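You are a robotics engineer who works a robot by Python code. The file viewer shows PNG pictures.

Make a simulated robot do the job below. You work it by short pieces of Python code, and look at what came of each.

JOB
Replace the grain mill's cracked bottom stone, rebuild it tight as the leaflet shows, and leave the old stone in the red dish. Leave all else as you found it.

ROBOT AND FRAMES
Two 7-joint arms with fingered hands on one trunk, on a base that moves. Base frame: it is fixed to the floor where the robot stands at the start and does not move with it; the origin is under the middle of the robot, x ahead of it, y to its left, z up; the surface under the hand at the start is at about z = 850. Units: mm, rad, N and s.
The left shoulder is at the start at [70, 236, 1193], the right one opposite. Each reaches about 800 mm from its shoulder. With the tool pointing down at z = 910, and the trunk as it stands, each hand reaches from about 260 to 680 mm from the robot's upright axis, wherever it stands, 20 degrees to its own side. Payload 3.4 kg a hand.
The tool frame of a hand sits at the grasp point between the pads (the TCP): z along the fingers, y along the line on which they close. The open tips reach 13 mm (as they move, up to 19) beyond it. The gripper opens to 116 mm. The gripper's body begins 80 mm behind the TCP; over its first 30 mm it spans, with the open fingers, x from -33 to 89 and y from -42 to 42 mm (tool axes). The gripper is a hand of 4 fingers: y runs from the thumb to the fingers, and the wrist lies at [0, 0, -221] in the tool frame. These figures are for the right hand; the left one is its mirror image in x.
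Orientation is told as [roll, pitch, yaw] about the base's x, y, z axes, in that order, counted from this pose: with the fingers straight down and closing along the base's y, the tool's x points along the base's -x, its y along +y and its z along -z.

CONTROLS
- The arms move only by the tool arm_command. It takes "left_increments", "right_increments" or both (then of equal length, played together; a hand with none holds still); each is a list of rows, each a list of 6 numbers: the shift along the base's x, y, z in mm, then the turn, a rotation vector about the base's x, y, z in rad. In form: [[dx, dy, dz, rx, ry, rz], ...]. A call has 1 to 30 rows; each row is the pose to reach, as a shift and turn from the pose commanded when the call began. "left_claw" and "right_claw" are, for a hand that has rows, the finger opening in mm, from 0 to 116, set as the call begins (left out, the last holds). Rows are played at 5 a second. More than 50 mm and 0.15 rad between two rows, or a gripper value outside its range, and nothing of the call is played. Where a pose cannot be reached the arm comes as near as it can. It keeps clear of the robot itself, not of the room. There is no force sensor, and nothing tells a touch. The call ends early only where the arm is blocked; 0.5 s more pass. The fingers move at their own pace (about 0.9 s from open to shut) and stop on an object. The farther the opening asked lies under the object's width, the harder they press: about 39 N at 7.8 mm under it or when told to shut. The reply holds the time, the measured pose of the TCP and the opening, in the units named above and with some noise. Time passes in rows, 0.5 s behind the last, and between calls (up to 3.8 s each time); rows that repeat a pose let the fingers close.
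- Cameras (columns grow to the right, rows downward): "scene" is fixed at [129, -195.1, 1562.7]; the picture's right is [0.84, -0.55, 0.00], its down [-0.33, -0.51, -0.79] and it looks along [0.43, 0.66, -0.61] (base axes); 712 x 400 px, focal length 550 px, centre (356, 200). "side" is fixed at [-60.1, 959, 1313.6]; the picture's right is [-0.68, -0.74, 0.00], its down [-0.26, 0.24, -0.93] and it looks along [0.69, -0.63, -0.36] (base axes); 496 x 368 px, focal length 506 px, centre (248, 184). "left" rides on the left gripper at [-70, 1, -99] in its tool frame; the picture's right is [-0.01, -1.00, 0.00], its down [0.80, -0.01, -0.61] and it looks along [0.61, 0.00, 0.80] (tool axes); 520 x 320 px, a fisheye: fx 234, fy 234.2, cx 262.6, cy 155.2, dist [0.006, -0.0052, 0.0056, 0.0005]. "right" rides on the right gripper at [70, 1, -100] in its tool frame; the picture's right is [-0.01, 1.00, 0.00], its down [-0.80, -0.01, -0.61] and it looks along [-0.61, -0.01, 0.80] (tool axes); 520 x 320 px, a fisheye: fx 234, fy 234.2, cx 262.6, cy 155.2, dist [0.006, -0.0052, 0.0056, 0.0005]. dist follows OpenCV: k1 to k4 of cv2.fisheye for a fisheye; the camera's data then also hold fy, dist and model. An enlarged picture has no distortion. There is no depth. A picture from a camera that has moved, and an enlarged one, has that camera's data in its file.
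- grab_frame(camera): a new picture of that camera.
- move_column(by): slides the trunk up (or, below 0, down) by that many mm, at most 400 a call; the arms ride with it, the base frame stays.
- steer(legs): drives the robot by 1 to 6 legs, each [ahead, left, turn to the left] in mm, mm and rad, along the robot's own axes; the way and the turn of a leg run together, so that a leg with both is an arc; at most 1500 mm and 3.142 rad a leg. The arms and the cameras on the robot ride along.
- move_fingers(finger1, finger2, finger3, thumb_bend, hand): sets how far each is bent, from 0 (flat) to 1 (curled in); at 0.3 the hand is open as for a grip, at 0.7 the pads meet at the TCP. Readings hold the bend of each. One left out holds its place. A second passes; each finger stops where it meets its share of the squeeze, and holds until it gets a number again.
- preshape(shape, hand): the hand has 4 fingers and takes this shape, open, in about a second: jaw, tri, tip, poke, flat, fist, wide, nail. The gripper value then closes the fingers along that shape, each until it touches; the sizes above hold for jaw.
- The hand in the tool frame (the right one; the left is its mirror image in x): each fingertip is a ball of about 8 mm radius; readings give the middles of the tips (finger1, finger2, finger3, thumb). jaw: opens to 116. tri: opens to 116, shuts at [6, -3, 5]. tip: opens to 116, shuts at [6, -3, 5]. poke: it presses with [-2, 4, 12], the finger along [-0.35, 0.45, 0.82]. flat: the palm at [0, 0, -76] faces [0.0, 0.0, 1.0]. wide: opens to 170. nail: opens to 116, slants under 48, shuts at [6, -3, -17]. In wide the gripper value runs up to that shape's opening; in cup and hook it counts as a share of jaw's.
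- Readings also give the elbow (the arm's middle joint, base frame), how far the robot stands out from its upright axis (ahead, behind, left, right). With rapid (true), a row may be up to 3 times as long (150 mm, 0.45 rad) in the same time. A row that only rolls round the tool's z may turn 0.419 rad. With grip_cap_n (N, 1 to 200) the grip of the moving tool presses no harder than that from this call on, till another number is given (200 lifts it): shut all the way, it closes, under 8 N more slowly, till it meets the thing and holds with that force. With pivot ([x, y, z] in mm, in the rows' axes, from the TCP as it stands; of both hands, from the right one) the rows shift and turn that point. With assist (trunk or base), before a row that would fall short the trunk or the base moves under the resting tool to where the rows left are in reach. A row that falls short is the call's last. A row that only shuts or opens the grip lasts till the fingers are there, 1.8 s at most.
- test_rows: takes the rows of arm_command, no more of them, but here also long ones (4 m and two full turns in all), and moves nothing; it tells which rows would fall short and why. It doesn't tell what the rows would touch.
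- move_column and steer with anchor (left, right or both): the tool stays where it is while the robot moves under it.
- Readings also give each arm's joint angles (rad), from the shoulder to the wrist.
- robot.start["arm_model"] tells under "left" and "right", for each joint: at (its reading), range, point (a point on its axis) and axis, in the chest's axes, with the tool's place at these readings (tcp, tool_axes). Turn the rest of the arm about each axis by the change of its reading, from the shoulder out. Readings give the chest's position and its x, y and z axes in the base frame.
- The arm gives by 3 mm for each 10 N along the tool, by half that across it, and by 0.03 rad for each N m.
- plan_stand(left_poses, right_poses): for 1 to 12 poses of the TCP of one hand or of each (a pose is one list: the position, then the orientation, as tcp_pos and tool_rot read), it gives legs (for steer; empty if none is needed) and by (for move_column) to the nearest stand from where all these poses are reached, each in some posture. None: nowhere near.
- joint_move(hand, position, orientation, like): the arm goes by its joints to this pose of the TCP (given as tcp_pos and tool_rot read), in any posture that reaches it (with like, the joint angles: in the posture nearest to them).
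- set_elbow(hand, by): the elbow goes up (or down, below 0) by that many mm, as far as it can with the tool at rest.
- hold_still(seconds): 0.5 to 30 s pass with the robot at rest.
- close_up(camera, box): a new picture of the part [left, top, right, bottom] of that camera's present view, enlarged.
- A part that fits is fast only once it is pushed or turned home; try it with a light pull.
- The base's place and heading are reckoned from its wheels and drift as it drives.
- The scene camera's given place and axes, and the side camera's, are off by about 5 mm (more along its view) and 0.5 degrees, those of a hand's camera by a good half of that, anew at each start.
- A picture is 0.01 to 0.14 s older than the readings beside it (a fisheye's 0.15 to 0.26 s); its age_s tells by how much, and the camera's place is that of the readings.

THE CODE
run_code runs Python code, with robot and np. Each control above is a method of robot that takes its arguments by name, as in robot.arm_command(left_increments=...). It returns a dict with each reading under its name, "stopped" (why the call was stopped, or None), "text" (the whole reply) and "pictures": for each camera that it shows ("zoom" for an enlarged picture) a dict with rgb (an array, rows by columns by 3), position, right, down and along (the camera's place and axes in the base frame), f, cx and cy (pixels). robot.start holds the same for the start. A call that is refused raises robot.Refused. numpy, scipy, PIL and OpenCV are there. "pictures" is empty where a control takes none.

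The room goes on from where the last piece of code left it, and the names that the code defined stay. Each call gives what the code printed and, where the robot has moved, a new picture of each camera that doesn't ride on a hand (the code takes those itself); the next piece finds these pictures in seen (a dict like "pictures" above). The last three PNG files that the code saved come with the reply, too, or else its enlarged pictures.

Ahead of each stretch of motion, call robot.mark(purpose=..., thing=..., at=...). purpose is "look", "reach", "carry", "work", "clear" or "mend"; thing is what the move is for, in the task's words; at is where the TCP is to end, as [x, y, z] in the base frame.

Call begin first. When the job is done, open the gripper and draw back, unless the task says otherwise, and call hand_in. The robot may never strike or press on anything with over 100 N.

Request:
begin()

```text
The code runs in /workdir/runs/start0.
clock: 0.0
left_tcp_pos: [323.3, 366.0, 1146.6]
left_tool_rot: [0.0, 0.002, 0.0]
left_gripper_width: 116.0
left_shape: jaw
left_bend: [0.3, 0.3, 0.3, 0.3]
left_fingertips: [[-19.6, 66.0, 5.0], [19.1, 66.3, 5.3], [19.6, -66.2, 5.5], [-19.6, -65.9, 5.1]]
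left_joint angles: [0.405, 1.796, 0.106, 2.126, 2.039, -1.881, 2.166]
left_elbow: [70.5, 501.0, 1265.5]
right_tcp_pos: [471.7, 58.4, 1082.2]
right_tool_rot: [-0.002, -0.001, 0.0]
right_gripper_width: 115.9
right_shape: jaw
right_bend: [0.3, 0.3, 0.3, 0.3]
right_fingertips: [[18.6, 66.4, 4.4], [-18.6, 65.7, 4.7], [-18.8, -65.4, 4.5], [19.3, -66.0, 5.6]]
right_joint angles: [1.663, 0.007, -1.325, 1.218, -1.569, 1.833, 2.794]
right_elbow: [337.6, -207.1, 1227.0]
trunk travel left (down, up): [-700.0, 240.0]
robot x, y, heading: [1.0, -2.0, -0.001]
stands out: [517.0, 263.0, 576.0, 292.0]
chest position: [3.4, 1.8, 1193.5]
chest axes: [[1.0, 0.0, -0.0023], [0.0, 1.0, -0.0017], [0.0023, 0.0017, 1.0]]
at 0 s; pictures: scene, side
```

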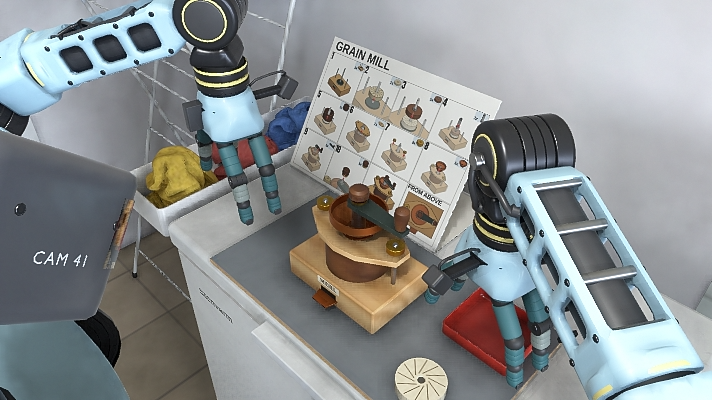

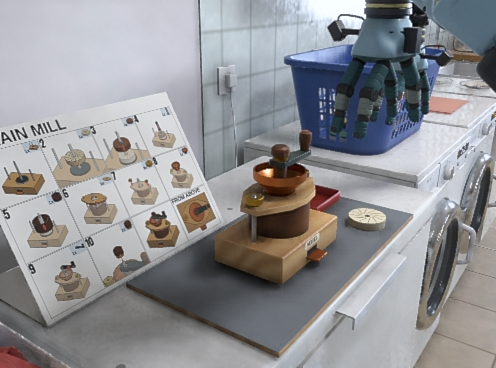

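```python
from PIL import Image
import cv2, json
def sv(p,name,scale=1):
    im=Image.fromarray(p['rgb'])
    if scale!=1: im=im.resize((int(im.width*scale),int(im.height*scale)),Image.LANCZOS)
    im.save(name)
print(robot.start.keys())
print(robot.start['arm_model'])
a=robot.close_up(camera='scene',box=[290,30,510,250]); sv(a['pictures']['zoom'],'a.png')
print(a['pictures']['zoom']['rgb'].shape, a['text'])
b=robot.close_up(camera='side',box=[0,85,230,335]); sv(b['pictures']['zoom'],'b.png')
c=robot.close_up(camera='scene',box=[280,170,440,340]); sv(c['pictures']['zoom'],'c.png')
```

```text
dict_keys(['stopped', 'text', 'clock', 'left_tcp_pos', 'left_tool_rot', 'left_gripper_width', 'left_shape', 'left_bend', 'left_fingertips', 'left_joint angles', 'left_elbow', 'right_tcp_pos', 'right_tool_rot', 'right_gripper_width', 'right_shape', 'right_bend', 'right_fingertips', 'right_joint angles', 'right_elbow', 'trunk travel left (down, up)', 'robot x, y, heading', 'stands out', 'chest position', 'chest axes', 'pictures', 'arm_model'])
{'left': {'at': [0.40439, 1.79594, 0.10716, 2.12616, 2.03942, -1.88077, 2.16613], 'range': [[-1.15192, 2.96706], [-0.40143, 2.56563], [-2.56563, 2.56563], [0.03491, 2.51327], [-2.86234, 2.86234], [-2.00713, 2.00713], [-3.00197, 3.00197]], 'point': [[67.2, 167.2, 0.5], [67.2, 234.1, 0.6], [60.0, 314.1, 17.6], [68.1, 499.9, 71.2], [155.6, 471.3, 113.4], [318.1, 361.0, 176.7], [318.3, 361.1, 121.7]], 'axis': [[0.0, -1.0, -0.0017], [0.9184, -0.0007, 0.3955], [0.0883, -0.9744, -0.2067], [0.4816, 0.2234, -0.8474], [-0.7875, 0.5347, -0.3065], [-0.5607, -0.828, -0.004], [-0.0036, -0.0024, 1.0]], 'slides': [False, False, False, False, False, False, False], 'tcp': [318.9, 361.5, -44.8], 'tool_axes': [[-1.0, 0.0, -0.0036], [-0.0001, 1.0, 0.0024], [0.0036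, 0.0024, -1.0]]}, 'right': {'at': [1.66312, 0.00646, -1.32436, 1.21859, -1.56957, 1.83294, 2.79462], 'range': [[-1.15192, 2.96706], [-0.40143, 2.56563], [-2.56563, 2.56563], [0.03491, 2.51327], [-2.86234, 2.86234], [-2.00713, 2.00713], [-3.00197, 3.00197]], 'point': [[67.2, -171.2, 0.0], [67.2, -238.1, -0.1], [148.9, -238.6, 7.6], [339.0, -212.1, 32.7], [397.8, -133.7, 58.4], [465.4, 53.6, 112.6], [465.6, 53.7, 57.6]], 'axis': [[0.0, -1.0, -0.0017], [0.0946, 0.0017, -0.9955], [0.9955, -0.0066, 0.0945], [-0.0933, -0.2455, 0.9649], [0.3276, 0.9076, 0.2626], [-0.9403, 0.3403, -0.003], [0.004, 0.0023, -1.0]], 'slides': [False, False, False, False, False, False, False], 'tcp': [466.3, 54.1, -108.9], 'tool_axes': [[-1.0, 0.0003, -0.004], [0.0003, 1.0, 0.0023], [0.004, 0.0023, -1.0]]}}
(400, 712, 3) 1.82 times; it has an f, cx and cy of its own
at 0 s; pictures: a.png, b.png, c.png
```

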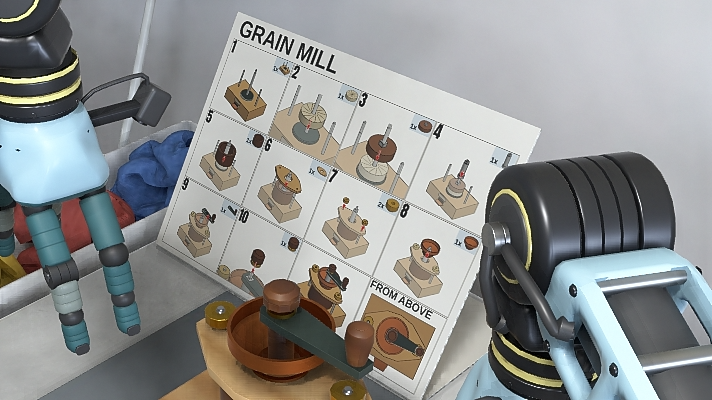

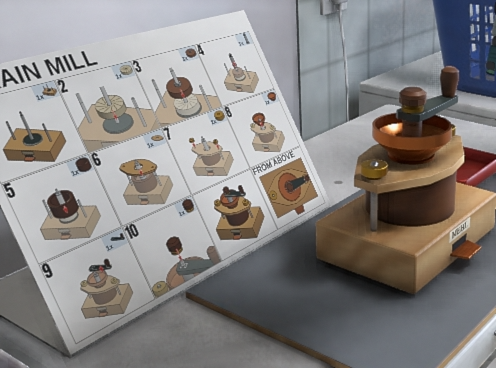

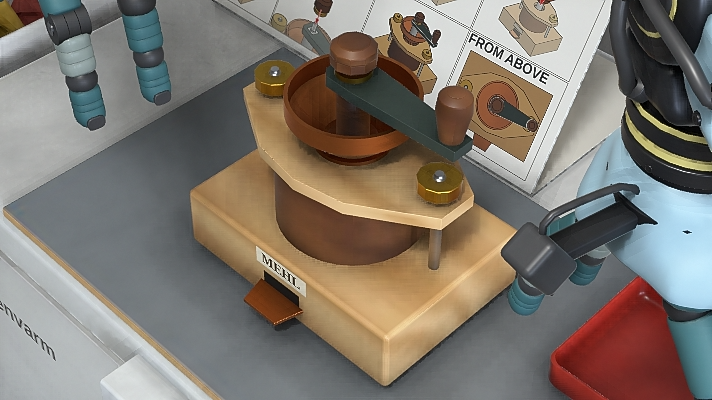

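```python
def zoom(cam,box):
    return robot.close_up(camera=cam,box=box)['pictures']['zoom']
def grid(ims,cols):
    h=max(i.shape[0] for i in ims); w=max(i.shape[1] for i in ims)
    rows=(len(ims)+cols-1)//cols
    out=np.zeros((rows*h,cols*w,3),np.uint8)
    for k,i in enumerate(ims):
        out[(k//cols)*h:(k//cols)*h+i.shape[0],(k%cols)*w:(k%cols)*w+i.shape[1]]=i
    return out
def svg(ims,cols,name,scale=1):
    sv({'rgb':grid(ims,cols)},name,scale)
svg([zoom('scene',b)['rgb'] for b in ([315,48,415,115],[380,70,490,140],[300,90,400,150],[365,115,475,180])],2,'a.png')
svg([zoom('scene',b)['rgb'] for b in ([290,125,390,185],[350,150,460,215],[380,170,480,245],[380,345,470,400])],2,'b.png')
```

```text
at 0 s; pictures: a.png, b.png
```

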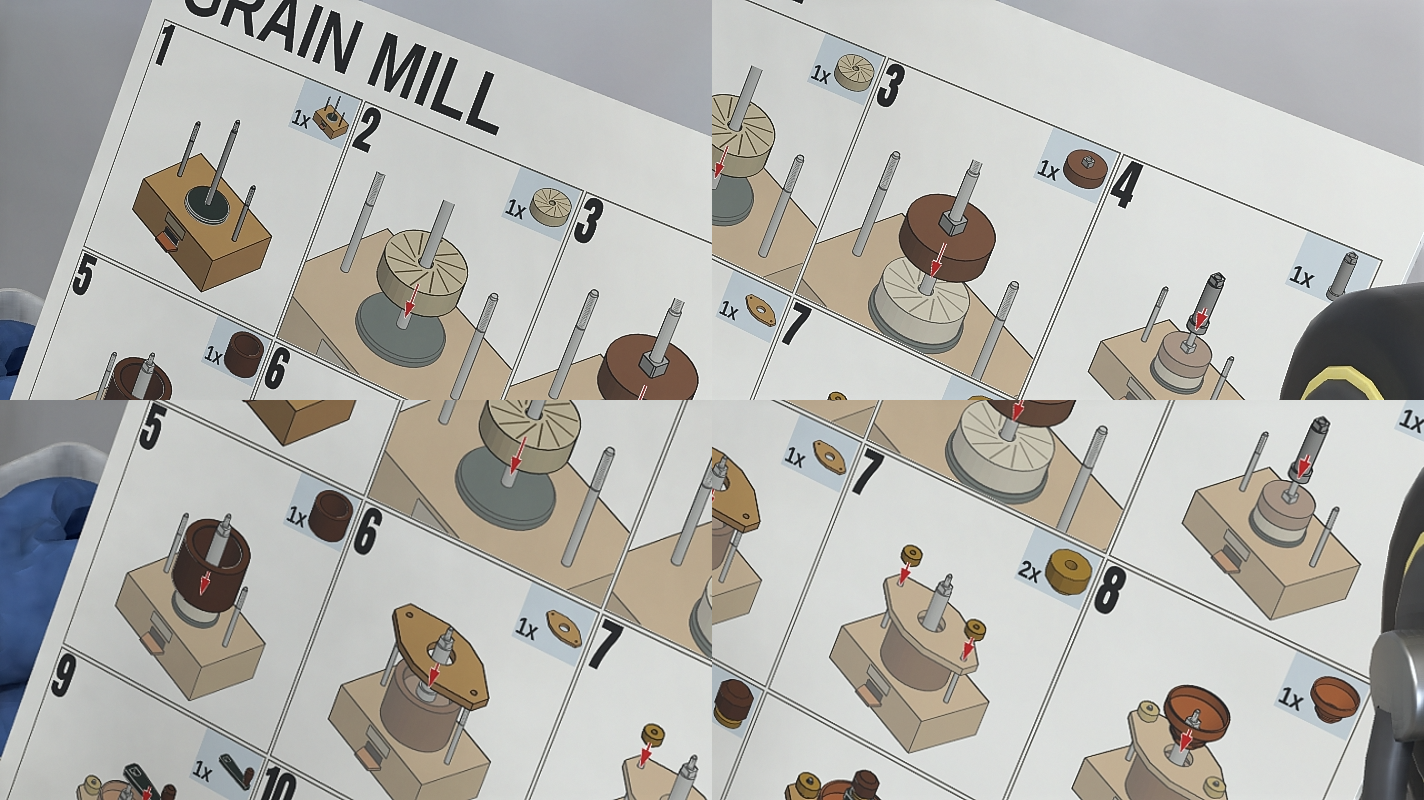

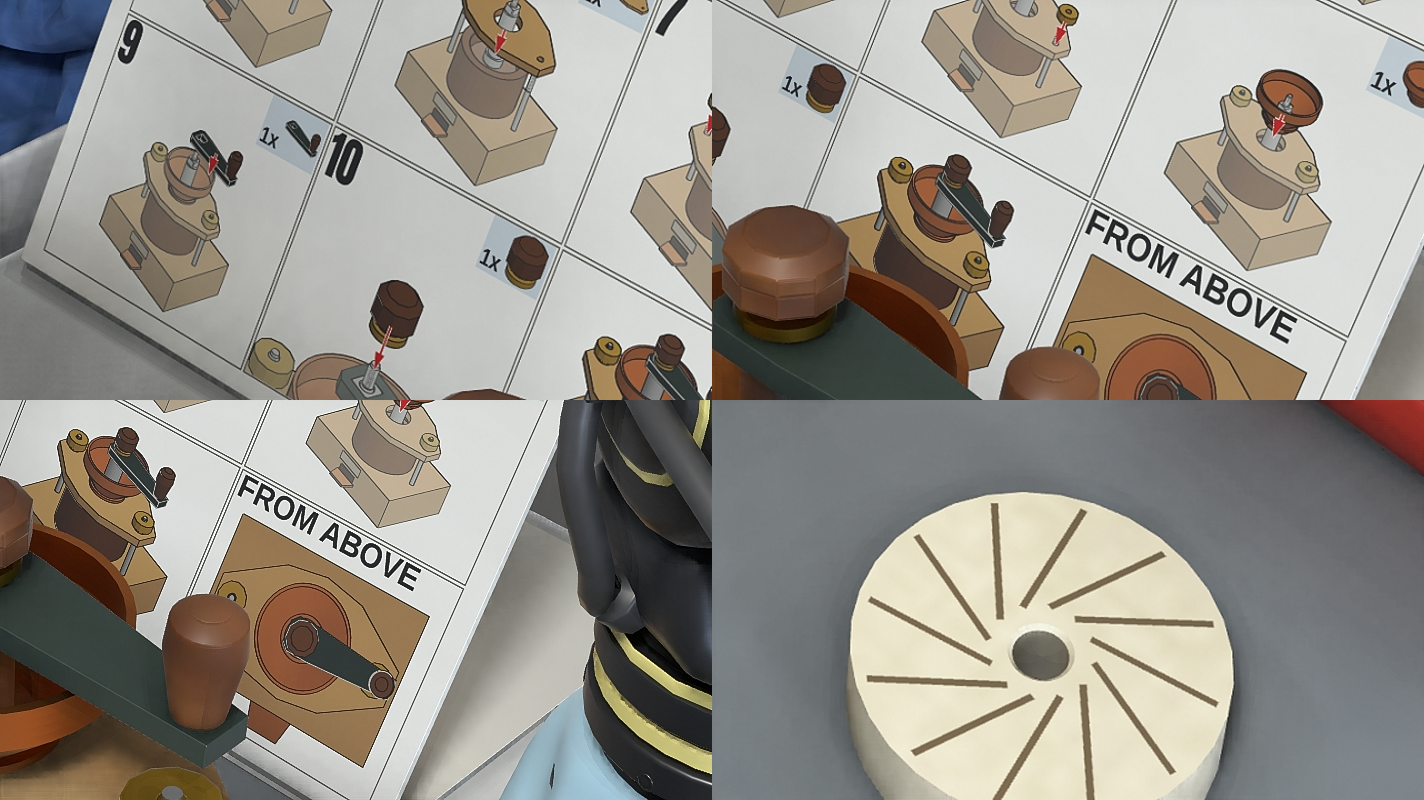

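```python
L=robot.grab_frame(camera='left')['pictures']['left']; R=robot.grab_frame(camera='right')['pictures']['right']
print({k:v for k,v in L.items() if k!='rgb'})
print({k:v for k,v in R.items() if k!='rgb'})
S=robot.start['pictures']
for c in S: print(c,{k:v for k,v in S[c].items() if k!='rgb'})
svg([L['rgb'],R['rgb']],2,'a.png',1.5)
svg([zoom('side',b)['rgb'] for b in ([235,120,335,215],[205,190,345,290],[320,175,420,250],[100,230,300,368])],2,'b.png',1.4)
svg([zoom('side',b)['rgb'] for b in ([45,130,125,195],[90,120,170,185],[75,235,165,300],[20,245,110,315])],2,'c.png',1.4)
```

```text
{'position': array([ 394.3,  367.3, 1245.3]), 'right': array([ 9.7e-03, -1.0e+00,  9.0e-04]), 'down': array([-0.7937, -0.0071,  0.6083]), 'along': array([-0.6083, -0.0067, -0.7937]), 'f': 234.0, 'cx': 262.6, 'cy': 155.2, 'fy': 234.2, 'dist': array([ 0.006 , -0.0052,  0.0056,  0.0005]), 'model': 'fisheye', 'age_s': 0.167}
{'position': array([ 401.7,   58.8, 1182.4]), 'right': array([ 7.6e-03,  1.0e+00, -5.0e-04]), 'down': array([ 0.7957, -0.0057,  0.6056]), 'along': array([ 0.6055, -0.0051, -0.7958]), 'f': 234.0, 'cx': 262.6, 'cy': 155.2, 'fy': 234.2, 'dist': array([ 0.006 , -0.0052,  0.0056,  0.0005]), 'model': 'fisheye', 'age_s': 0.24}
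scene {'position': array([ 129. , -195.1, 1562.7]), 'right': array([ 0.8377, -0.5462,  0.    ]), 'down': array([-0.3344, -0.5128, -0.7907]), 'along': array([ 0.4319,  0.6623, -0.6122]), 'f': 549.5, 'cx': 356.0, 'cy': 200.0, 'age_s': 0.024}
right {'position': array([ 401.7,   58.8, 1182.4]), 'right': array([ 7.6e-03,  1.0e+00, -5.0e-04]), 'down': array([ 0.7957, -0.0057,  0.6056]), 'along': array([ 0.6055, -0.0051, -0.7958]), 'f': 234.0, 'cx': 262.6, 'cy': 155.2, 'fy': 234.2, 'dist': array([ 0.006 , -0.0052,  0.0056,  0.0005]), 'model': 'fisheye', 'age_s': 0.24}
left {'position': array([ 394.3,  367.3, 1245.3]), 'right': array([ 9.7e-03, -1.0e+00,  9.0e-04]), 'down': array([-0.7937, -0.0071,  0.6083]), 'along': array([-0.6083, -0.0067, -0.7937]), 'f': 234.0, 'cx': 262.6, 'cy': 155.2, 'fy': 234.2, 'dist': array([ 0.006 , -0.0052,  0.0056,  0.0005]), 'model': 'fisheye', 'age_s': 0.167}
side {'position': array([ -60.1,  959. , 1313.6]), 'right': array([-0.6773, -0.7357,  0.    ]), 'down': array([-0.2648,  0.2438, -0.933 ]), 'along': array([ 0.6864, -0.6319, -0.3599]), 'f': 505.5, 'cx': 248.0, 'cy': 184.0, 'age_s': 0.028}
at 0 s; pictures: a.png, b.png, c.png
```

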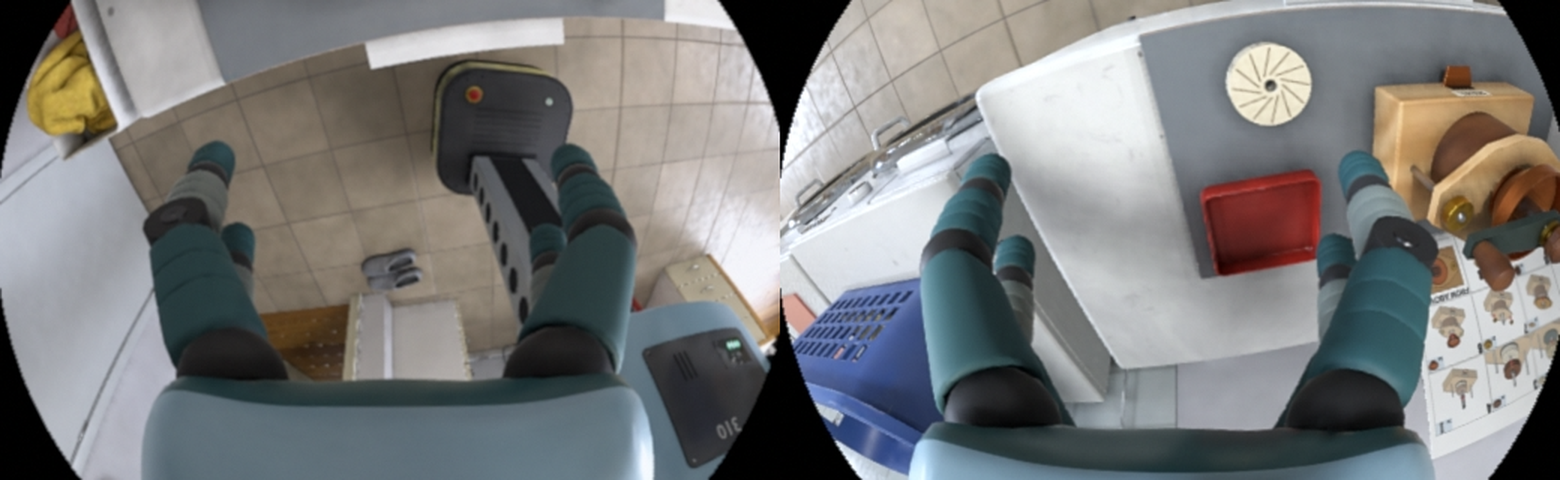

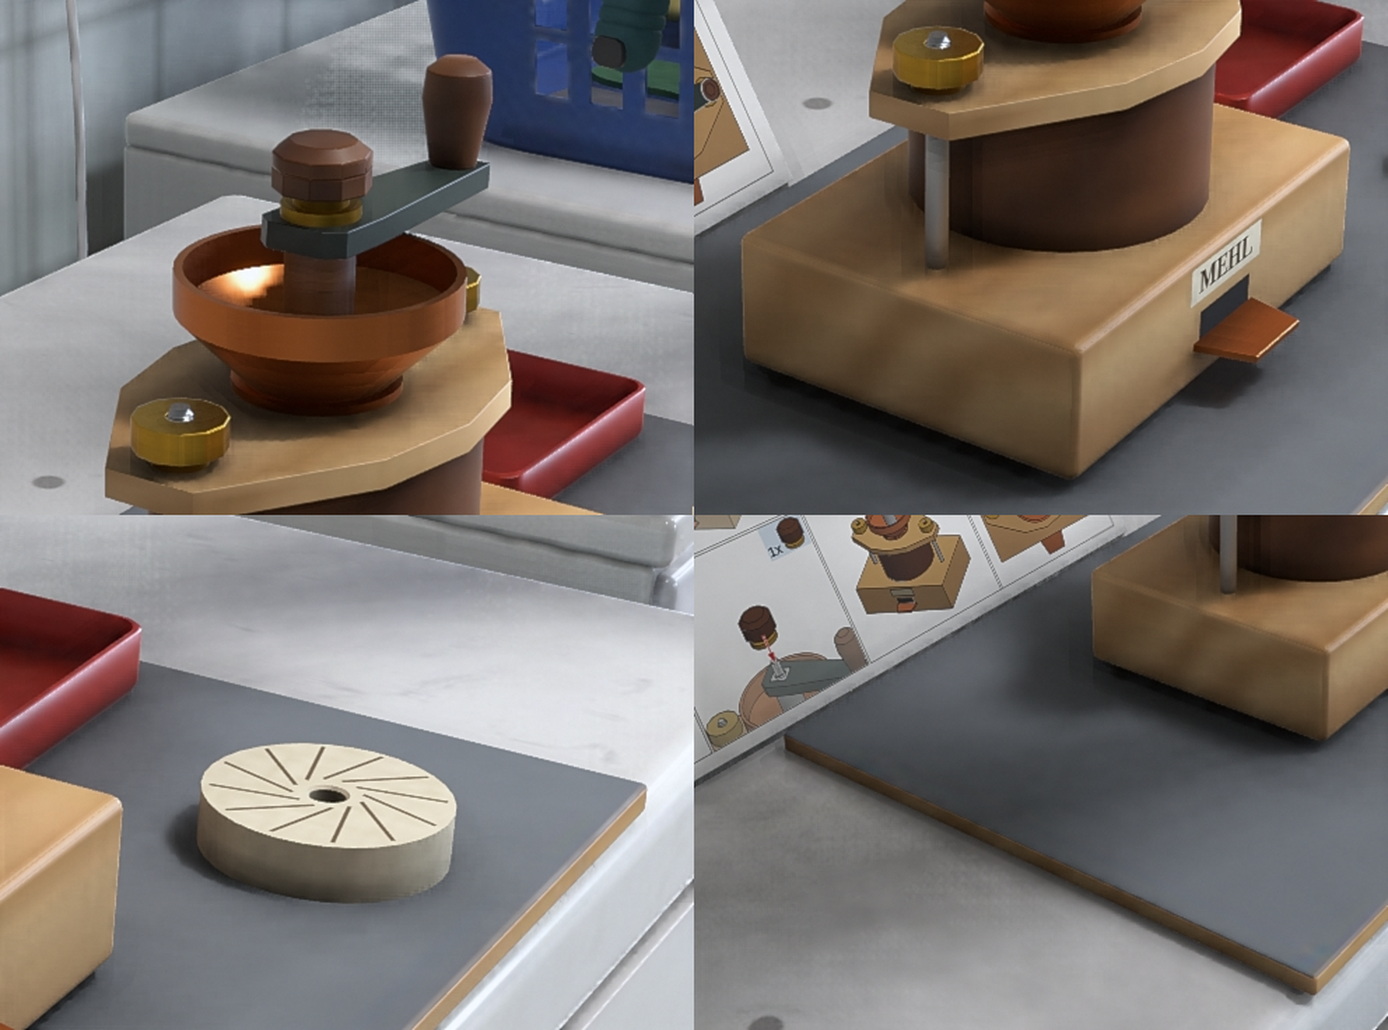

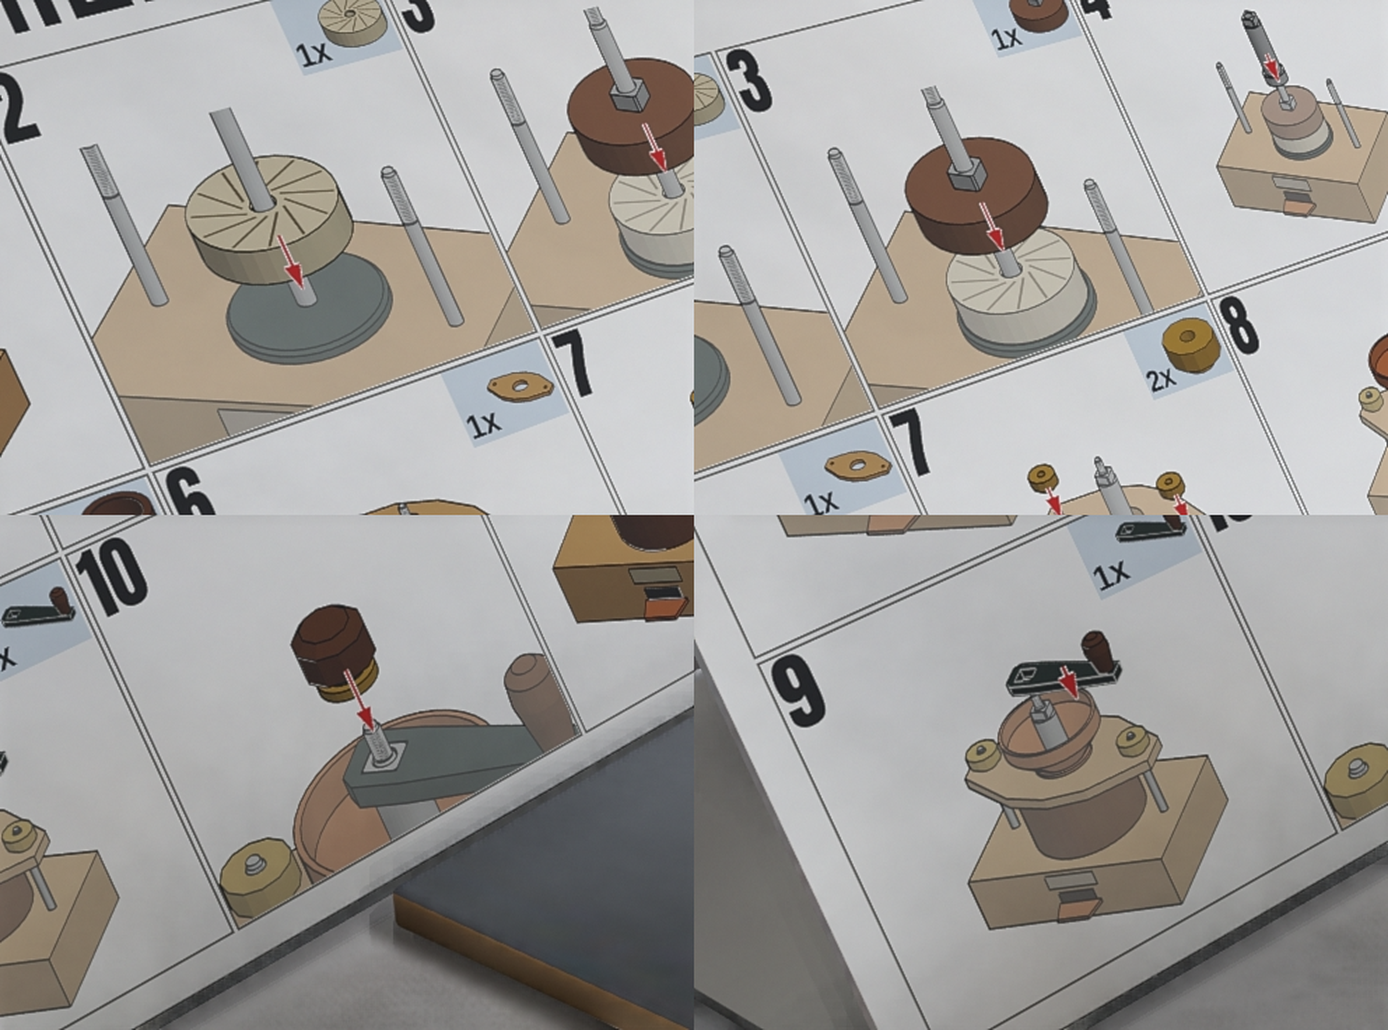

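```python
from scipy.spatial.transform import Rotation as Rot
from scipy.optimize import least_squares
def camR(p): return np.array([p['right'],p['down'],p['along']],float)
def proj(p,P):
    P=np.atleast_2d(np.array(P,float)); q=(P-p['position'])@camR(p).T
    if p.get('model')=='fisheye':
        r=np.hypot(q[:,0],q[:,1]); th=np.arctan2(r,q[:,2]); k=p['dist']
        td=th*(1+k[0]*th**2+k[1]*th**4+k[2]*th**6+k[3]*th**8)
        s=td/np.maximum(r,1e-9)
        return np.c_[p['f']*q[:,0]*s+p['cx'],p['fy']*q[:,1]*s+p['cy']]
    return np.c_[p['f']*q[:,0]/q[:,2]+p['cx'],p.get('fy',p['f'])*q[:,1]/q[:,2]+p['cy']]
def ray(p,u,v):
    x=(u-p['cx'])/p['f']; y=(v-p['cy'])/p.get('fy',p['f'])
    if p.get('model')=='fisheye':
        td=np.hypot(x,y); th=td; k=p['dist']
        for _ in range(20): th=td/(1+k[0]*th**2+k[1]*th**4+k[2]*th**6+k[3]*th**8)
        d=np.array([x/td*np.sin(th),y/td*np.sin(th),np.cos(th)])
    else: d=np.array([x,y,1.])
    d=np.linalg.solve(camR(p),d); return d/np.linalg.norm(d)
def onz(p,u,v,z):
    d=ray(p,u,v); return p['position']+d*(z-p['position'][2])/d[2]
def tri(*obs):
    A=np.zeros((3,3)); b=np.zeros(3)
    for p,u,v in obs:
        d=ray(p,u,v); M=np.eye(3)-np.outer(d,d); A+=M; b+=M@p['position']
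    P=np.linalg.solve(A,b)
    e=[np.linalg.norm(np.cross(P-p['position'],ray(p,u,v))) for p,u,v in obs]
    return P.round(1),np.round(e,1)
np.set_printoptions(suppress=True,precision=3,linewidth=160)
Z1=zoom('scene',[300,175,420,265]); Z2=zoom('side',[235,120,335,215]); Z3=zoom('right',[390,70,520,220])
for z in (Z1,Z2,Z3): print({k:v for k,v in z.items() if k!='rgb'},z['rgb'].shape)
sv(Z1,'a.png',2); sv(Z2,'b.png',2); sv(Z3,'c.png',2)
```

```text
{'position': array([ 129. , -195.1, 1562.7]), 'right': array([ 0.838, -0.546,  0.   ]), 'down': array([-0.334, -0.513, -0.791]), 'along': array([ 0.432,  0.662, -0.612]), 'f': 2442.2, 'cx': 338.2, 'cy': 111.1, 'age_s': 0.024} (400, 712, 3)
{'position': array([ -60.1,  959. , 1313.6]), 'right': array([-0.677, -0.736,  0.   ]), 'down': array([-0.265,  0.244, -0.933]), 'along': array([ 0.686, -0.632, -0.36 ]), 'f': 1958.3, 'cx': 104.7, 'cy': 247.9, 'age_s': 0.028} (368, 496, 3)
{'position': array([ 401.7,   58.8, 1182.4]), 'right': array([ 0.008,  1.   , -0.001]), 'down': array([ 0.796, -0.006,  0.606]), 'along': array([ 0.606, -0.005, -0.796]), 'f': 121.2, 'cx': 259.8, 'cy': 259.8, 'age_s': 0.24} (520, 520, 3)
at 0 s; pictures: a.png, b.png, c.png
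```

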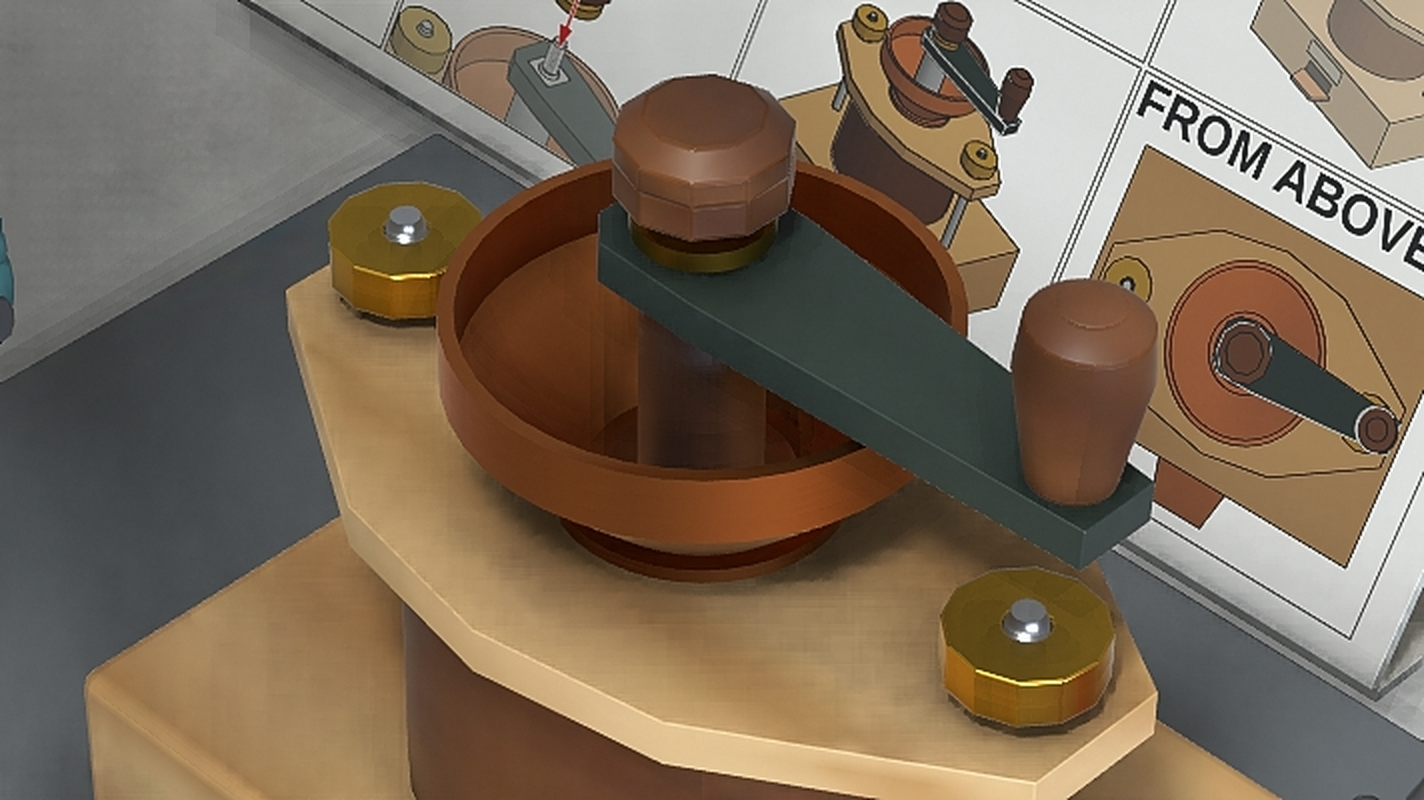

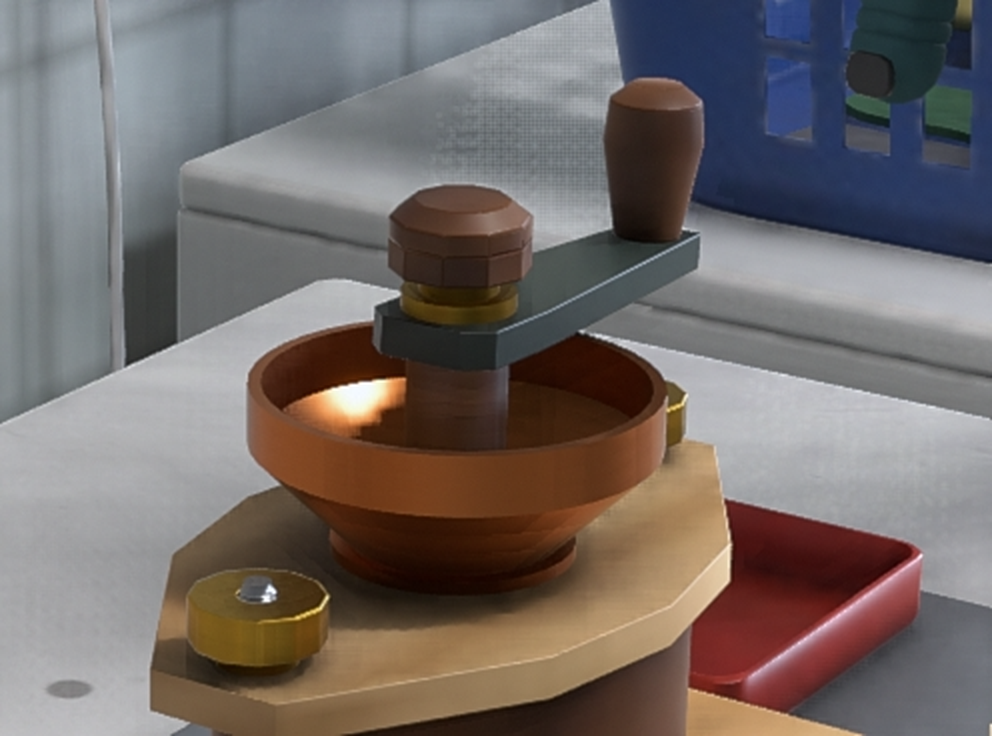

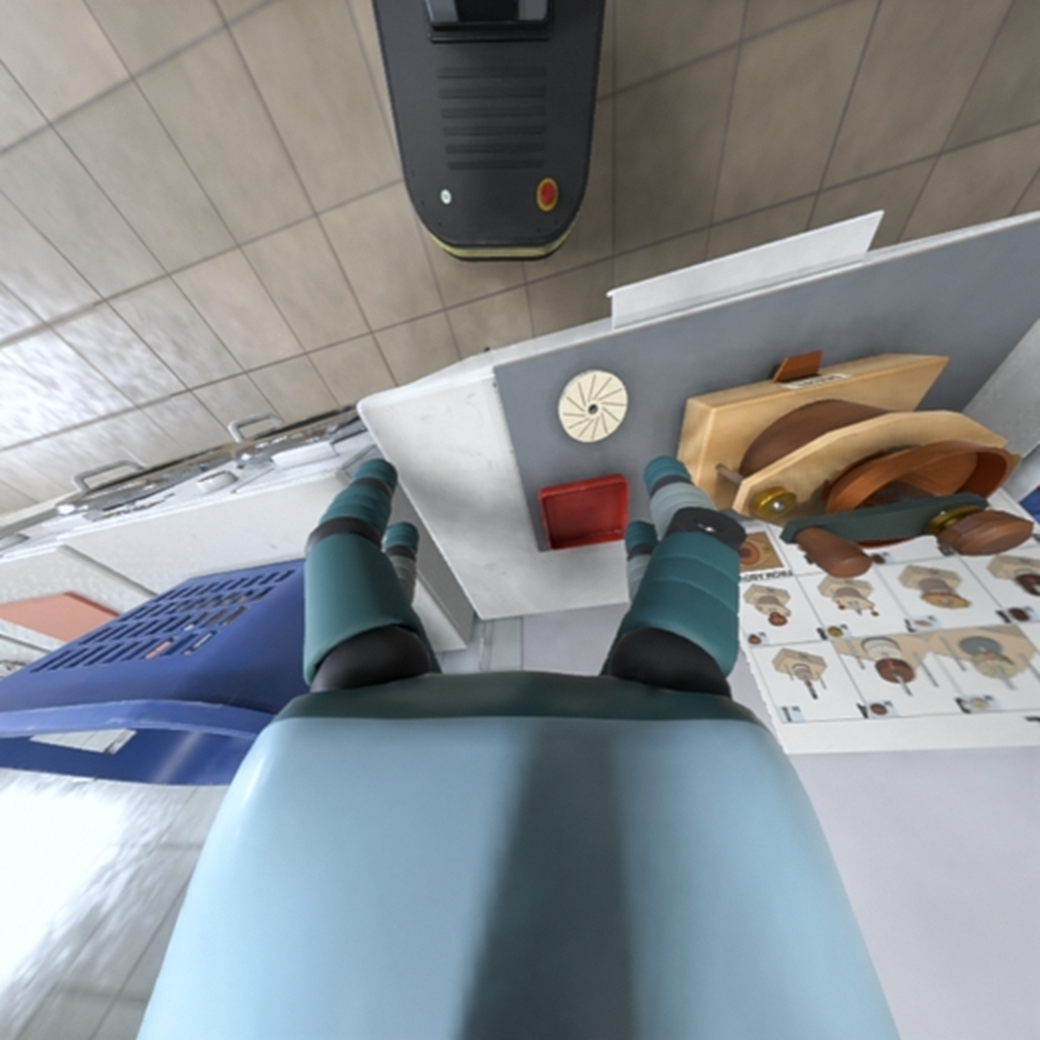

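```python
print('knob top',tri((Z1,704/2,112/2),(Z2,461/2,200/2)))
print('left stud tip',tri((Z1,405/2,213/2),(Z2,257/2,581/2)))
print('handle top',tri((Z1,1091/2,302/2),(Z2,655/2,83/2)))
print('plate corner',tri((Z1,287/2,291/2),(Z2,276/2,705/2)))
print('crank corner',tri((Z1,599/2,234/2),(Z2,496/2,333/2)))
print('crank corner2',tri((Z1,1084/2,533/2),(Z2,699/2,234/2)))
ims=[]
ZR=[]
for b in ([430,120,470,160],[300,30,355,85],[400,50,440,90],[470,130,510,170]):
    z=zoom('right',b); ZR.append(z); print({k:v for k,v in z.items() if k!='rgb'},z['rgb'].shape)
svg([z['rgb'] for z in ZR],2,'a.png',1.4)
```

```text
knob top (array([ 501.5,  366.5, 1066.7]), array([1.6, 1.6]))
left stud tip (array([ 484.7,  442.3, 1003.4]), array([2., 2.]))
handle top (array([ 520.4,  282. , 1073.6]), array([1.7, 1.7]))
plate corner (array([465.4, 454.7, 985.1]), array([2.3, 2.3]))
crank corner (array([ 484.1,  373.3, 1042.6]), array([1.2, 1.2]))
crank corner2 (array([ 513.6,  271.3, 1035.8]), array([2.1, 2.1]))
{'position': array([ 401.7,   58.8, 1182.4]), 'right': array([ 0.008,  1.   , -0.001]), 'down': array([ 0.796, -0.006,  0.606]), 'along': array([ 0.606, -0.005, -0.796]), 'f': 1429.3, 'cx': -1238.0, 'cy': 388.8, 'age_s': 0.24} (520, 520, 3)
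{'position': array([ 401.7,   58.8, 1182.4]), 'right': array([ 0.008,  1.   , -0.001]), 'down': array([ 0.796, -0.006,  0.606]), 'along': array([ 0.606, -0.005, -0.796]), 'f': 1641.6, 'cx': -257.4, 'cy': 1031.7, 'age_s': 0.24} (520, 520, 3)
{'position': array([ 401.7,   58.8, 1182.4]), 'right': array([ 0.008,  1.   , -0.001]), 'down': array([ 0.796, -0.006,  0.606]), 'along': array([ 0.606, -0.005, -0.796]), 'f': 1482.9, 'cx': -1015.8, 'cy': 955.5, 'age_s': 0.24} (520, 520, 3)
{'position': array([ 401.7,   58.8, 1182.4]), 'right': array([ 0.008,  1.   , -0.001]), 'down': array([ 0.796, -0.006,  0.606]), 'along': array([ 0.606, -0.005, -0.796]), 'f': 975.9, 'cx': -1187.0, 'cy': 295.8, 'age_s': 0.24} (520, 520, 3)
at 0 s; pictures: a.png
```

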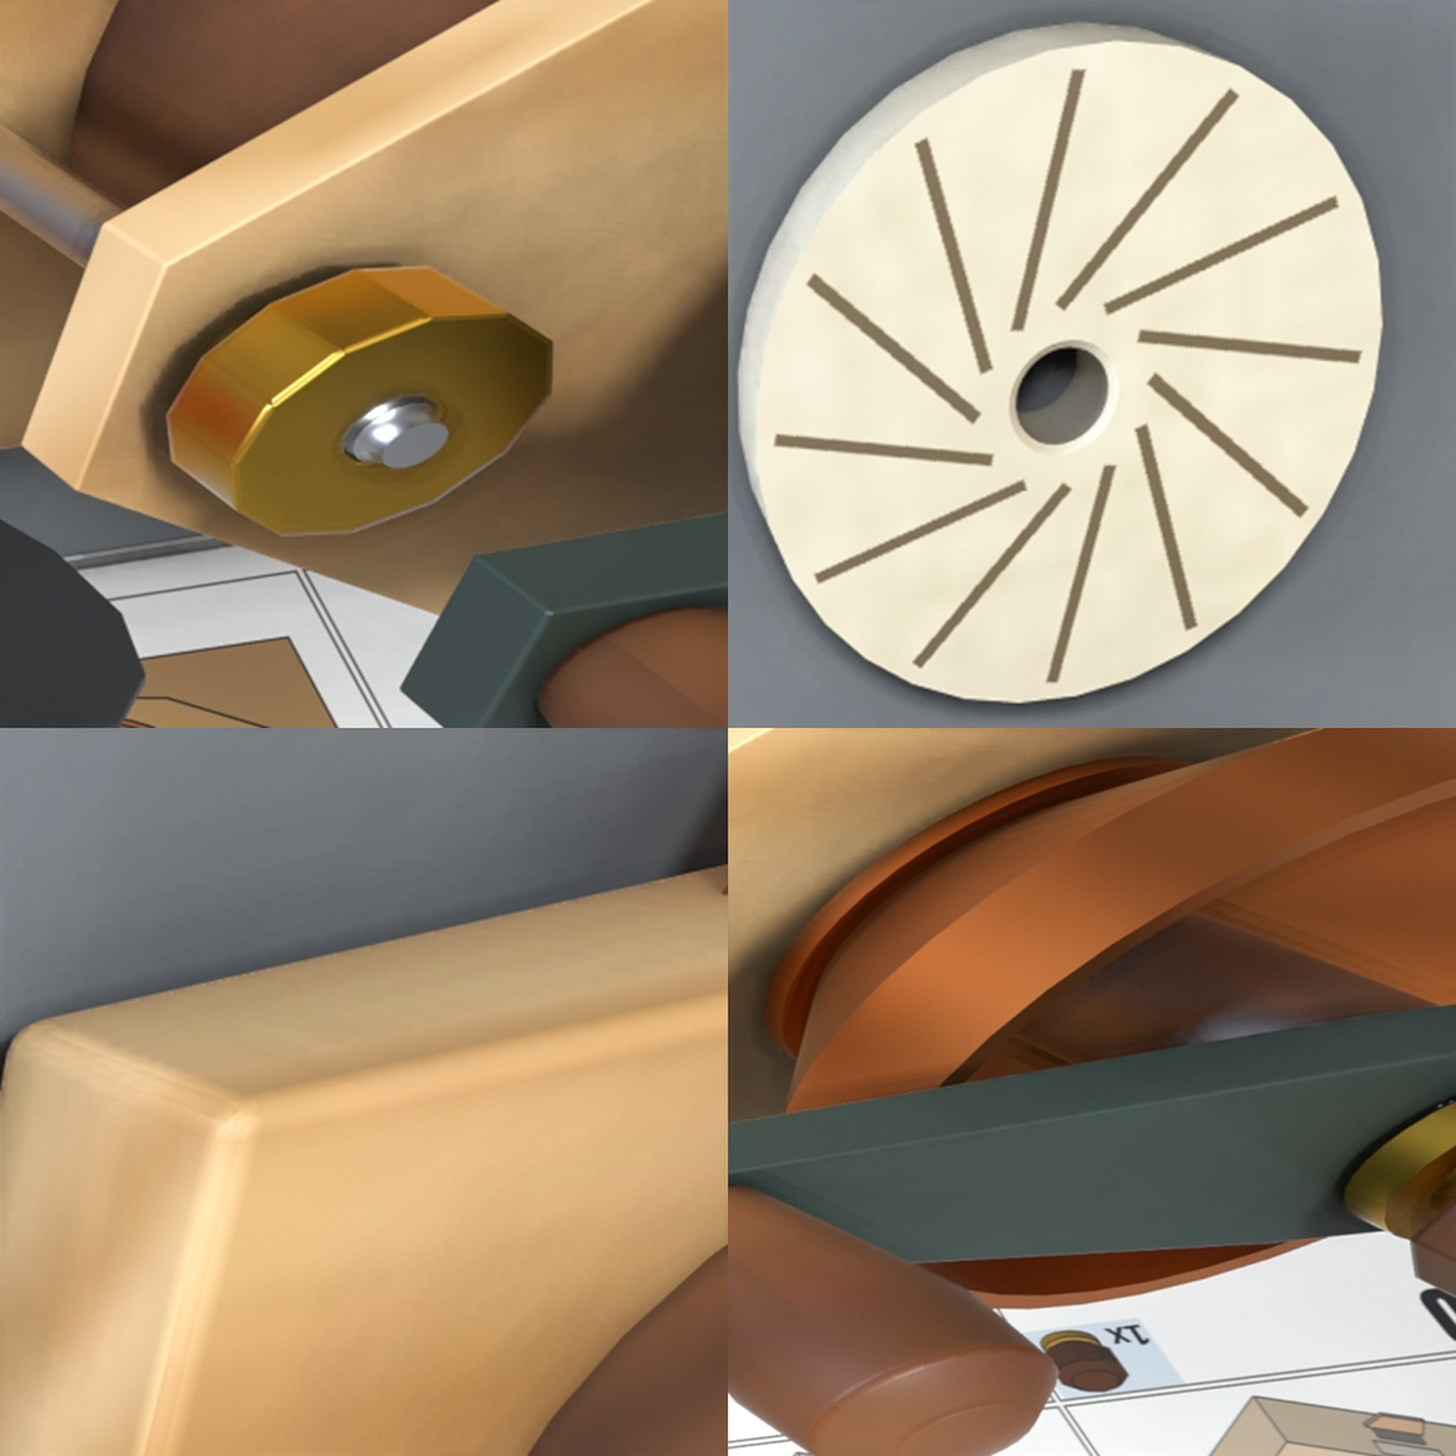

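```python
R0=np.diag([-1.,1,-1])
def toolR(rpy): return Rot.from_euler('xyz',rpy).as_matrix()@R0
def tipsW(r,h):
    return np.array(r[h+'_tcp_pos'])+np.array(r[h+'_fingertips'])@toolR(r[h+'_tool_rot']).T
def zat(cam,P,half,base=None):
    p=base or (S[cam] if cam in('scene','side') else robot.grab_frame(camera=cam)['pictures'][cam])
    u,v=proj(p,P)[0]; H,W=p['rgb'].shape[:2]
    hx=half*(W/H if cam in('scene','side') else 1)
    b=[max(0,u-hx),max(0,v-half),min(W,u+hx),min(H,v+half)]
    return zoom(cam,[int(round(x)) for x in b])
def draw(p,pts=(),circ=(),balls=(),lines=(),scale=2,col=(0,255,0)):
    im=cv2.resize(p['rgb'],None,fx=scale,fy=scale,interpolation=cv2.INTER_CUBIC).copy()
    def px(P): return proj(p,P)*scale-0.5
    def poly(q,closed=True,c=col): cv2.polylines(im,[np.round(q*16).astype(np.int32)],closed,c,1,cv2.LINE_AA,4)
    for P in pts:
        q=px(P)[0]; poly(np.array([q-[6,0],q+[6,0]]),False); poly(np.array([q-[0,6],q+[0,6]]),False)
    t=np.linspace(0,2*np.pi,72)
    for C,r in circ: poly(px(np.array(C)+r*np.c_[np.cos(t),np.sin(t),0*t]))
    for C,r in balls:
        d=np.array(C)-p['position']; d/=np.linalg.norm(d); a=np.cross(d,[0.1,0.2,1]); a/=np.linalg.norm(a); b=np.cross(d,a)
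        poly(px(np.array(C)+r*(np.outer(np.cos(t),a)+np.outer(np.sin(t),b))))
    for l in lines: poly(px(np.array(l)),False)
    return im
st=robot.start
TL=tipsW(st,'left'); TR=tipsW(st,'right')
print(TL,TR)
F1=zoom('scene',[185,130,305,235]); F2=zoom('scene',[410,275,570,400]); F3=zoom('side',[315,70,440,150])
Image.fromarray(draw(F1,balls=[(t,8) for t in TL])).save('a.png')
Image.fromarray(draw(F2,balls=[(t,8) for t in TR])).save('b.png')
Image.fromarray(draw(F3,balls=[(t,8) for t in np.r_[TR,TL]])).save('c.png')
```

```text
[[ 342.89   432.    1141.561]
 [ 304.189  432.3   1141.338]
 [ 303.689  299.8   1141.139]
 [ 342.89   300.1   1141.461]] [[ 453.105  124.791 1077.649]
 [ 490.305  124.09  1077.387]
 [ 490.504   -7.009 1077.85 ]
 [ 452.405   -7.611 1076.713]]
at 0 s; pictures: a.png, b.png, c.png
```

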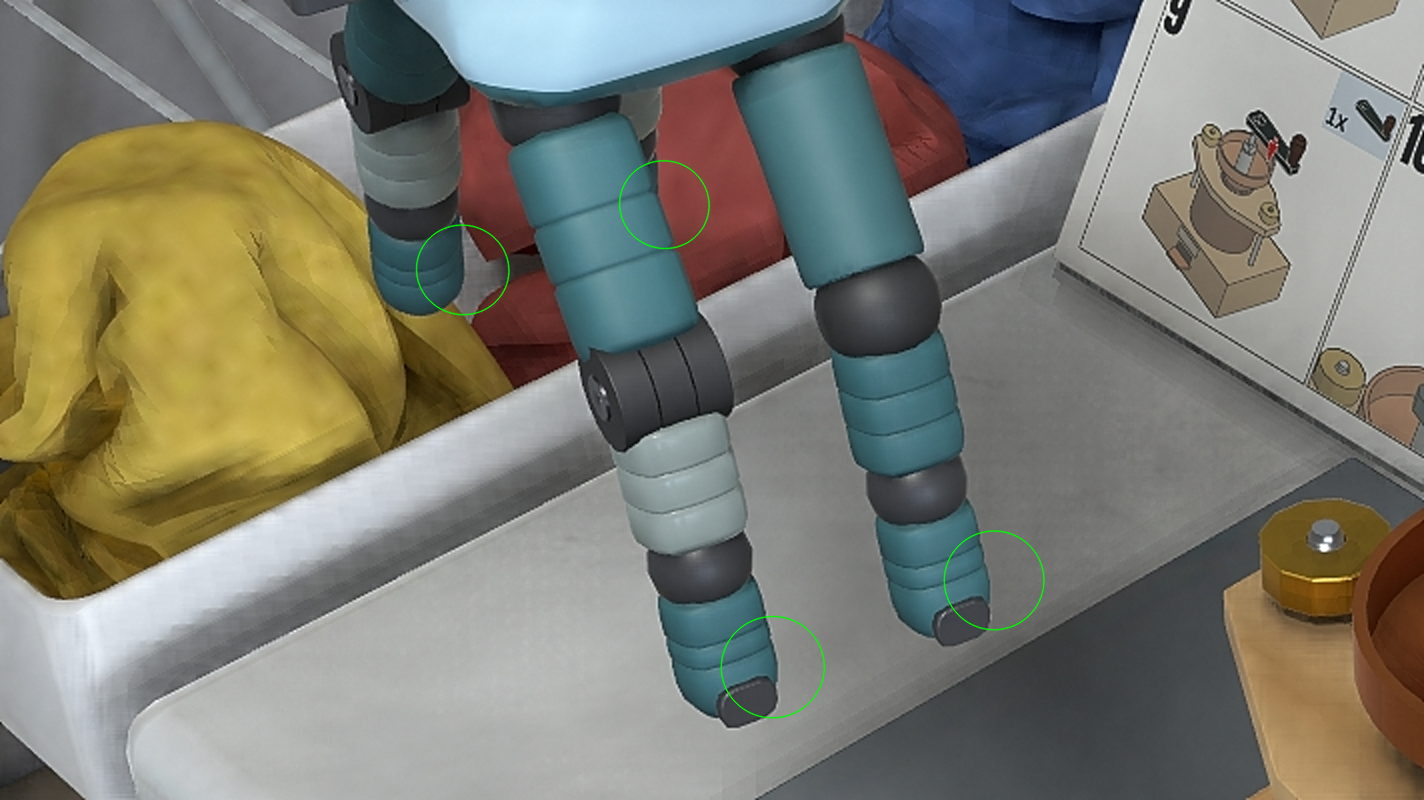

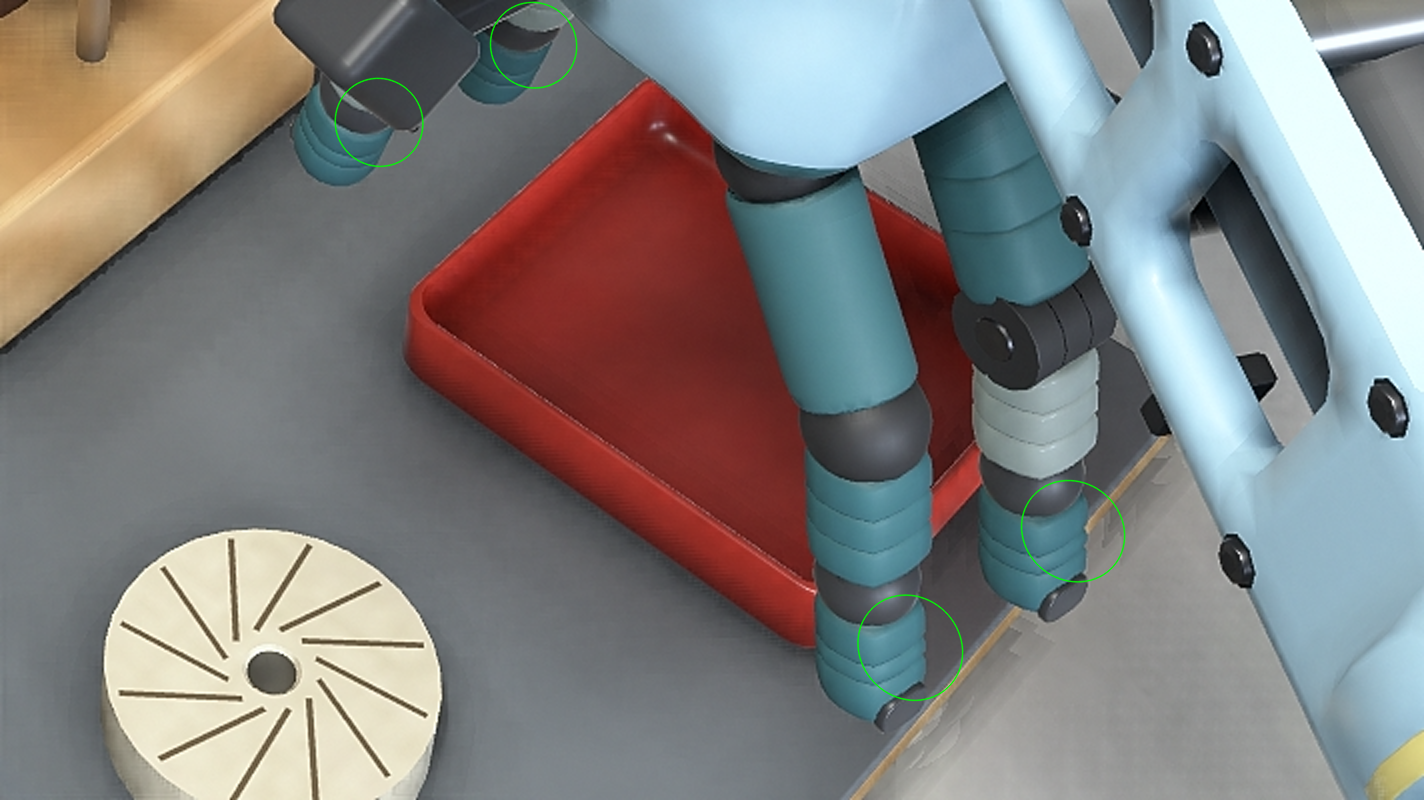

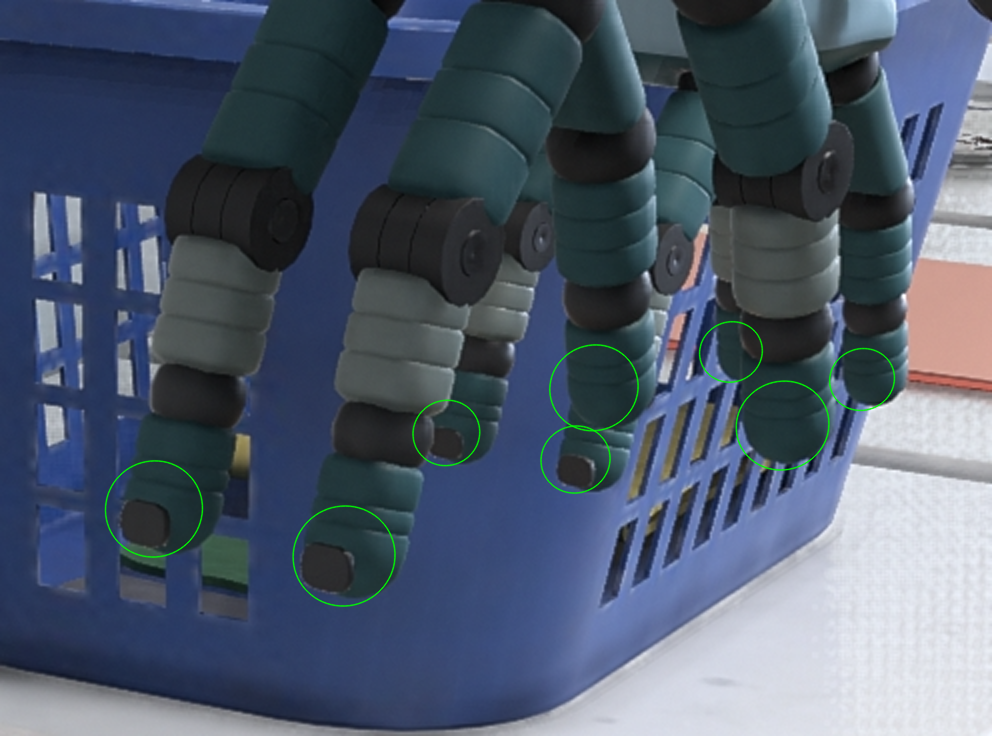

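```python
G1=zoom('right',[100,85,165,150]); G2=zoom('right',[360,85,425,150])
H1=zoom('left',[110,80,175,145]); H2=zoom('left',[355,80,420,145])
sv({'rgb':grid([draw(G1,balls=[(t,8) for t in TR],scale=1.4),draw(G2,balls=[(t,8) for t in TR],scale=1.4),draw(H1,balls=[(t,8) for t in TL],scale=1.4),draw(H2,balls=[(t,8) for t in TL],scale=1.4)],2)},'a.png')
Z4=zoom('scene',[200,235,400,345]); Z5=zoom('side',[205,190,345,290])
sv(Z4,'b.png',2); sv(Z5,'c.png',2)
```

```text
at 0 s; pictures: a.png, b.png, c.png
```

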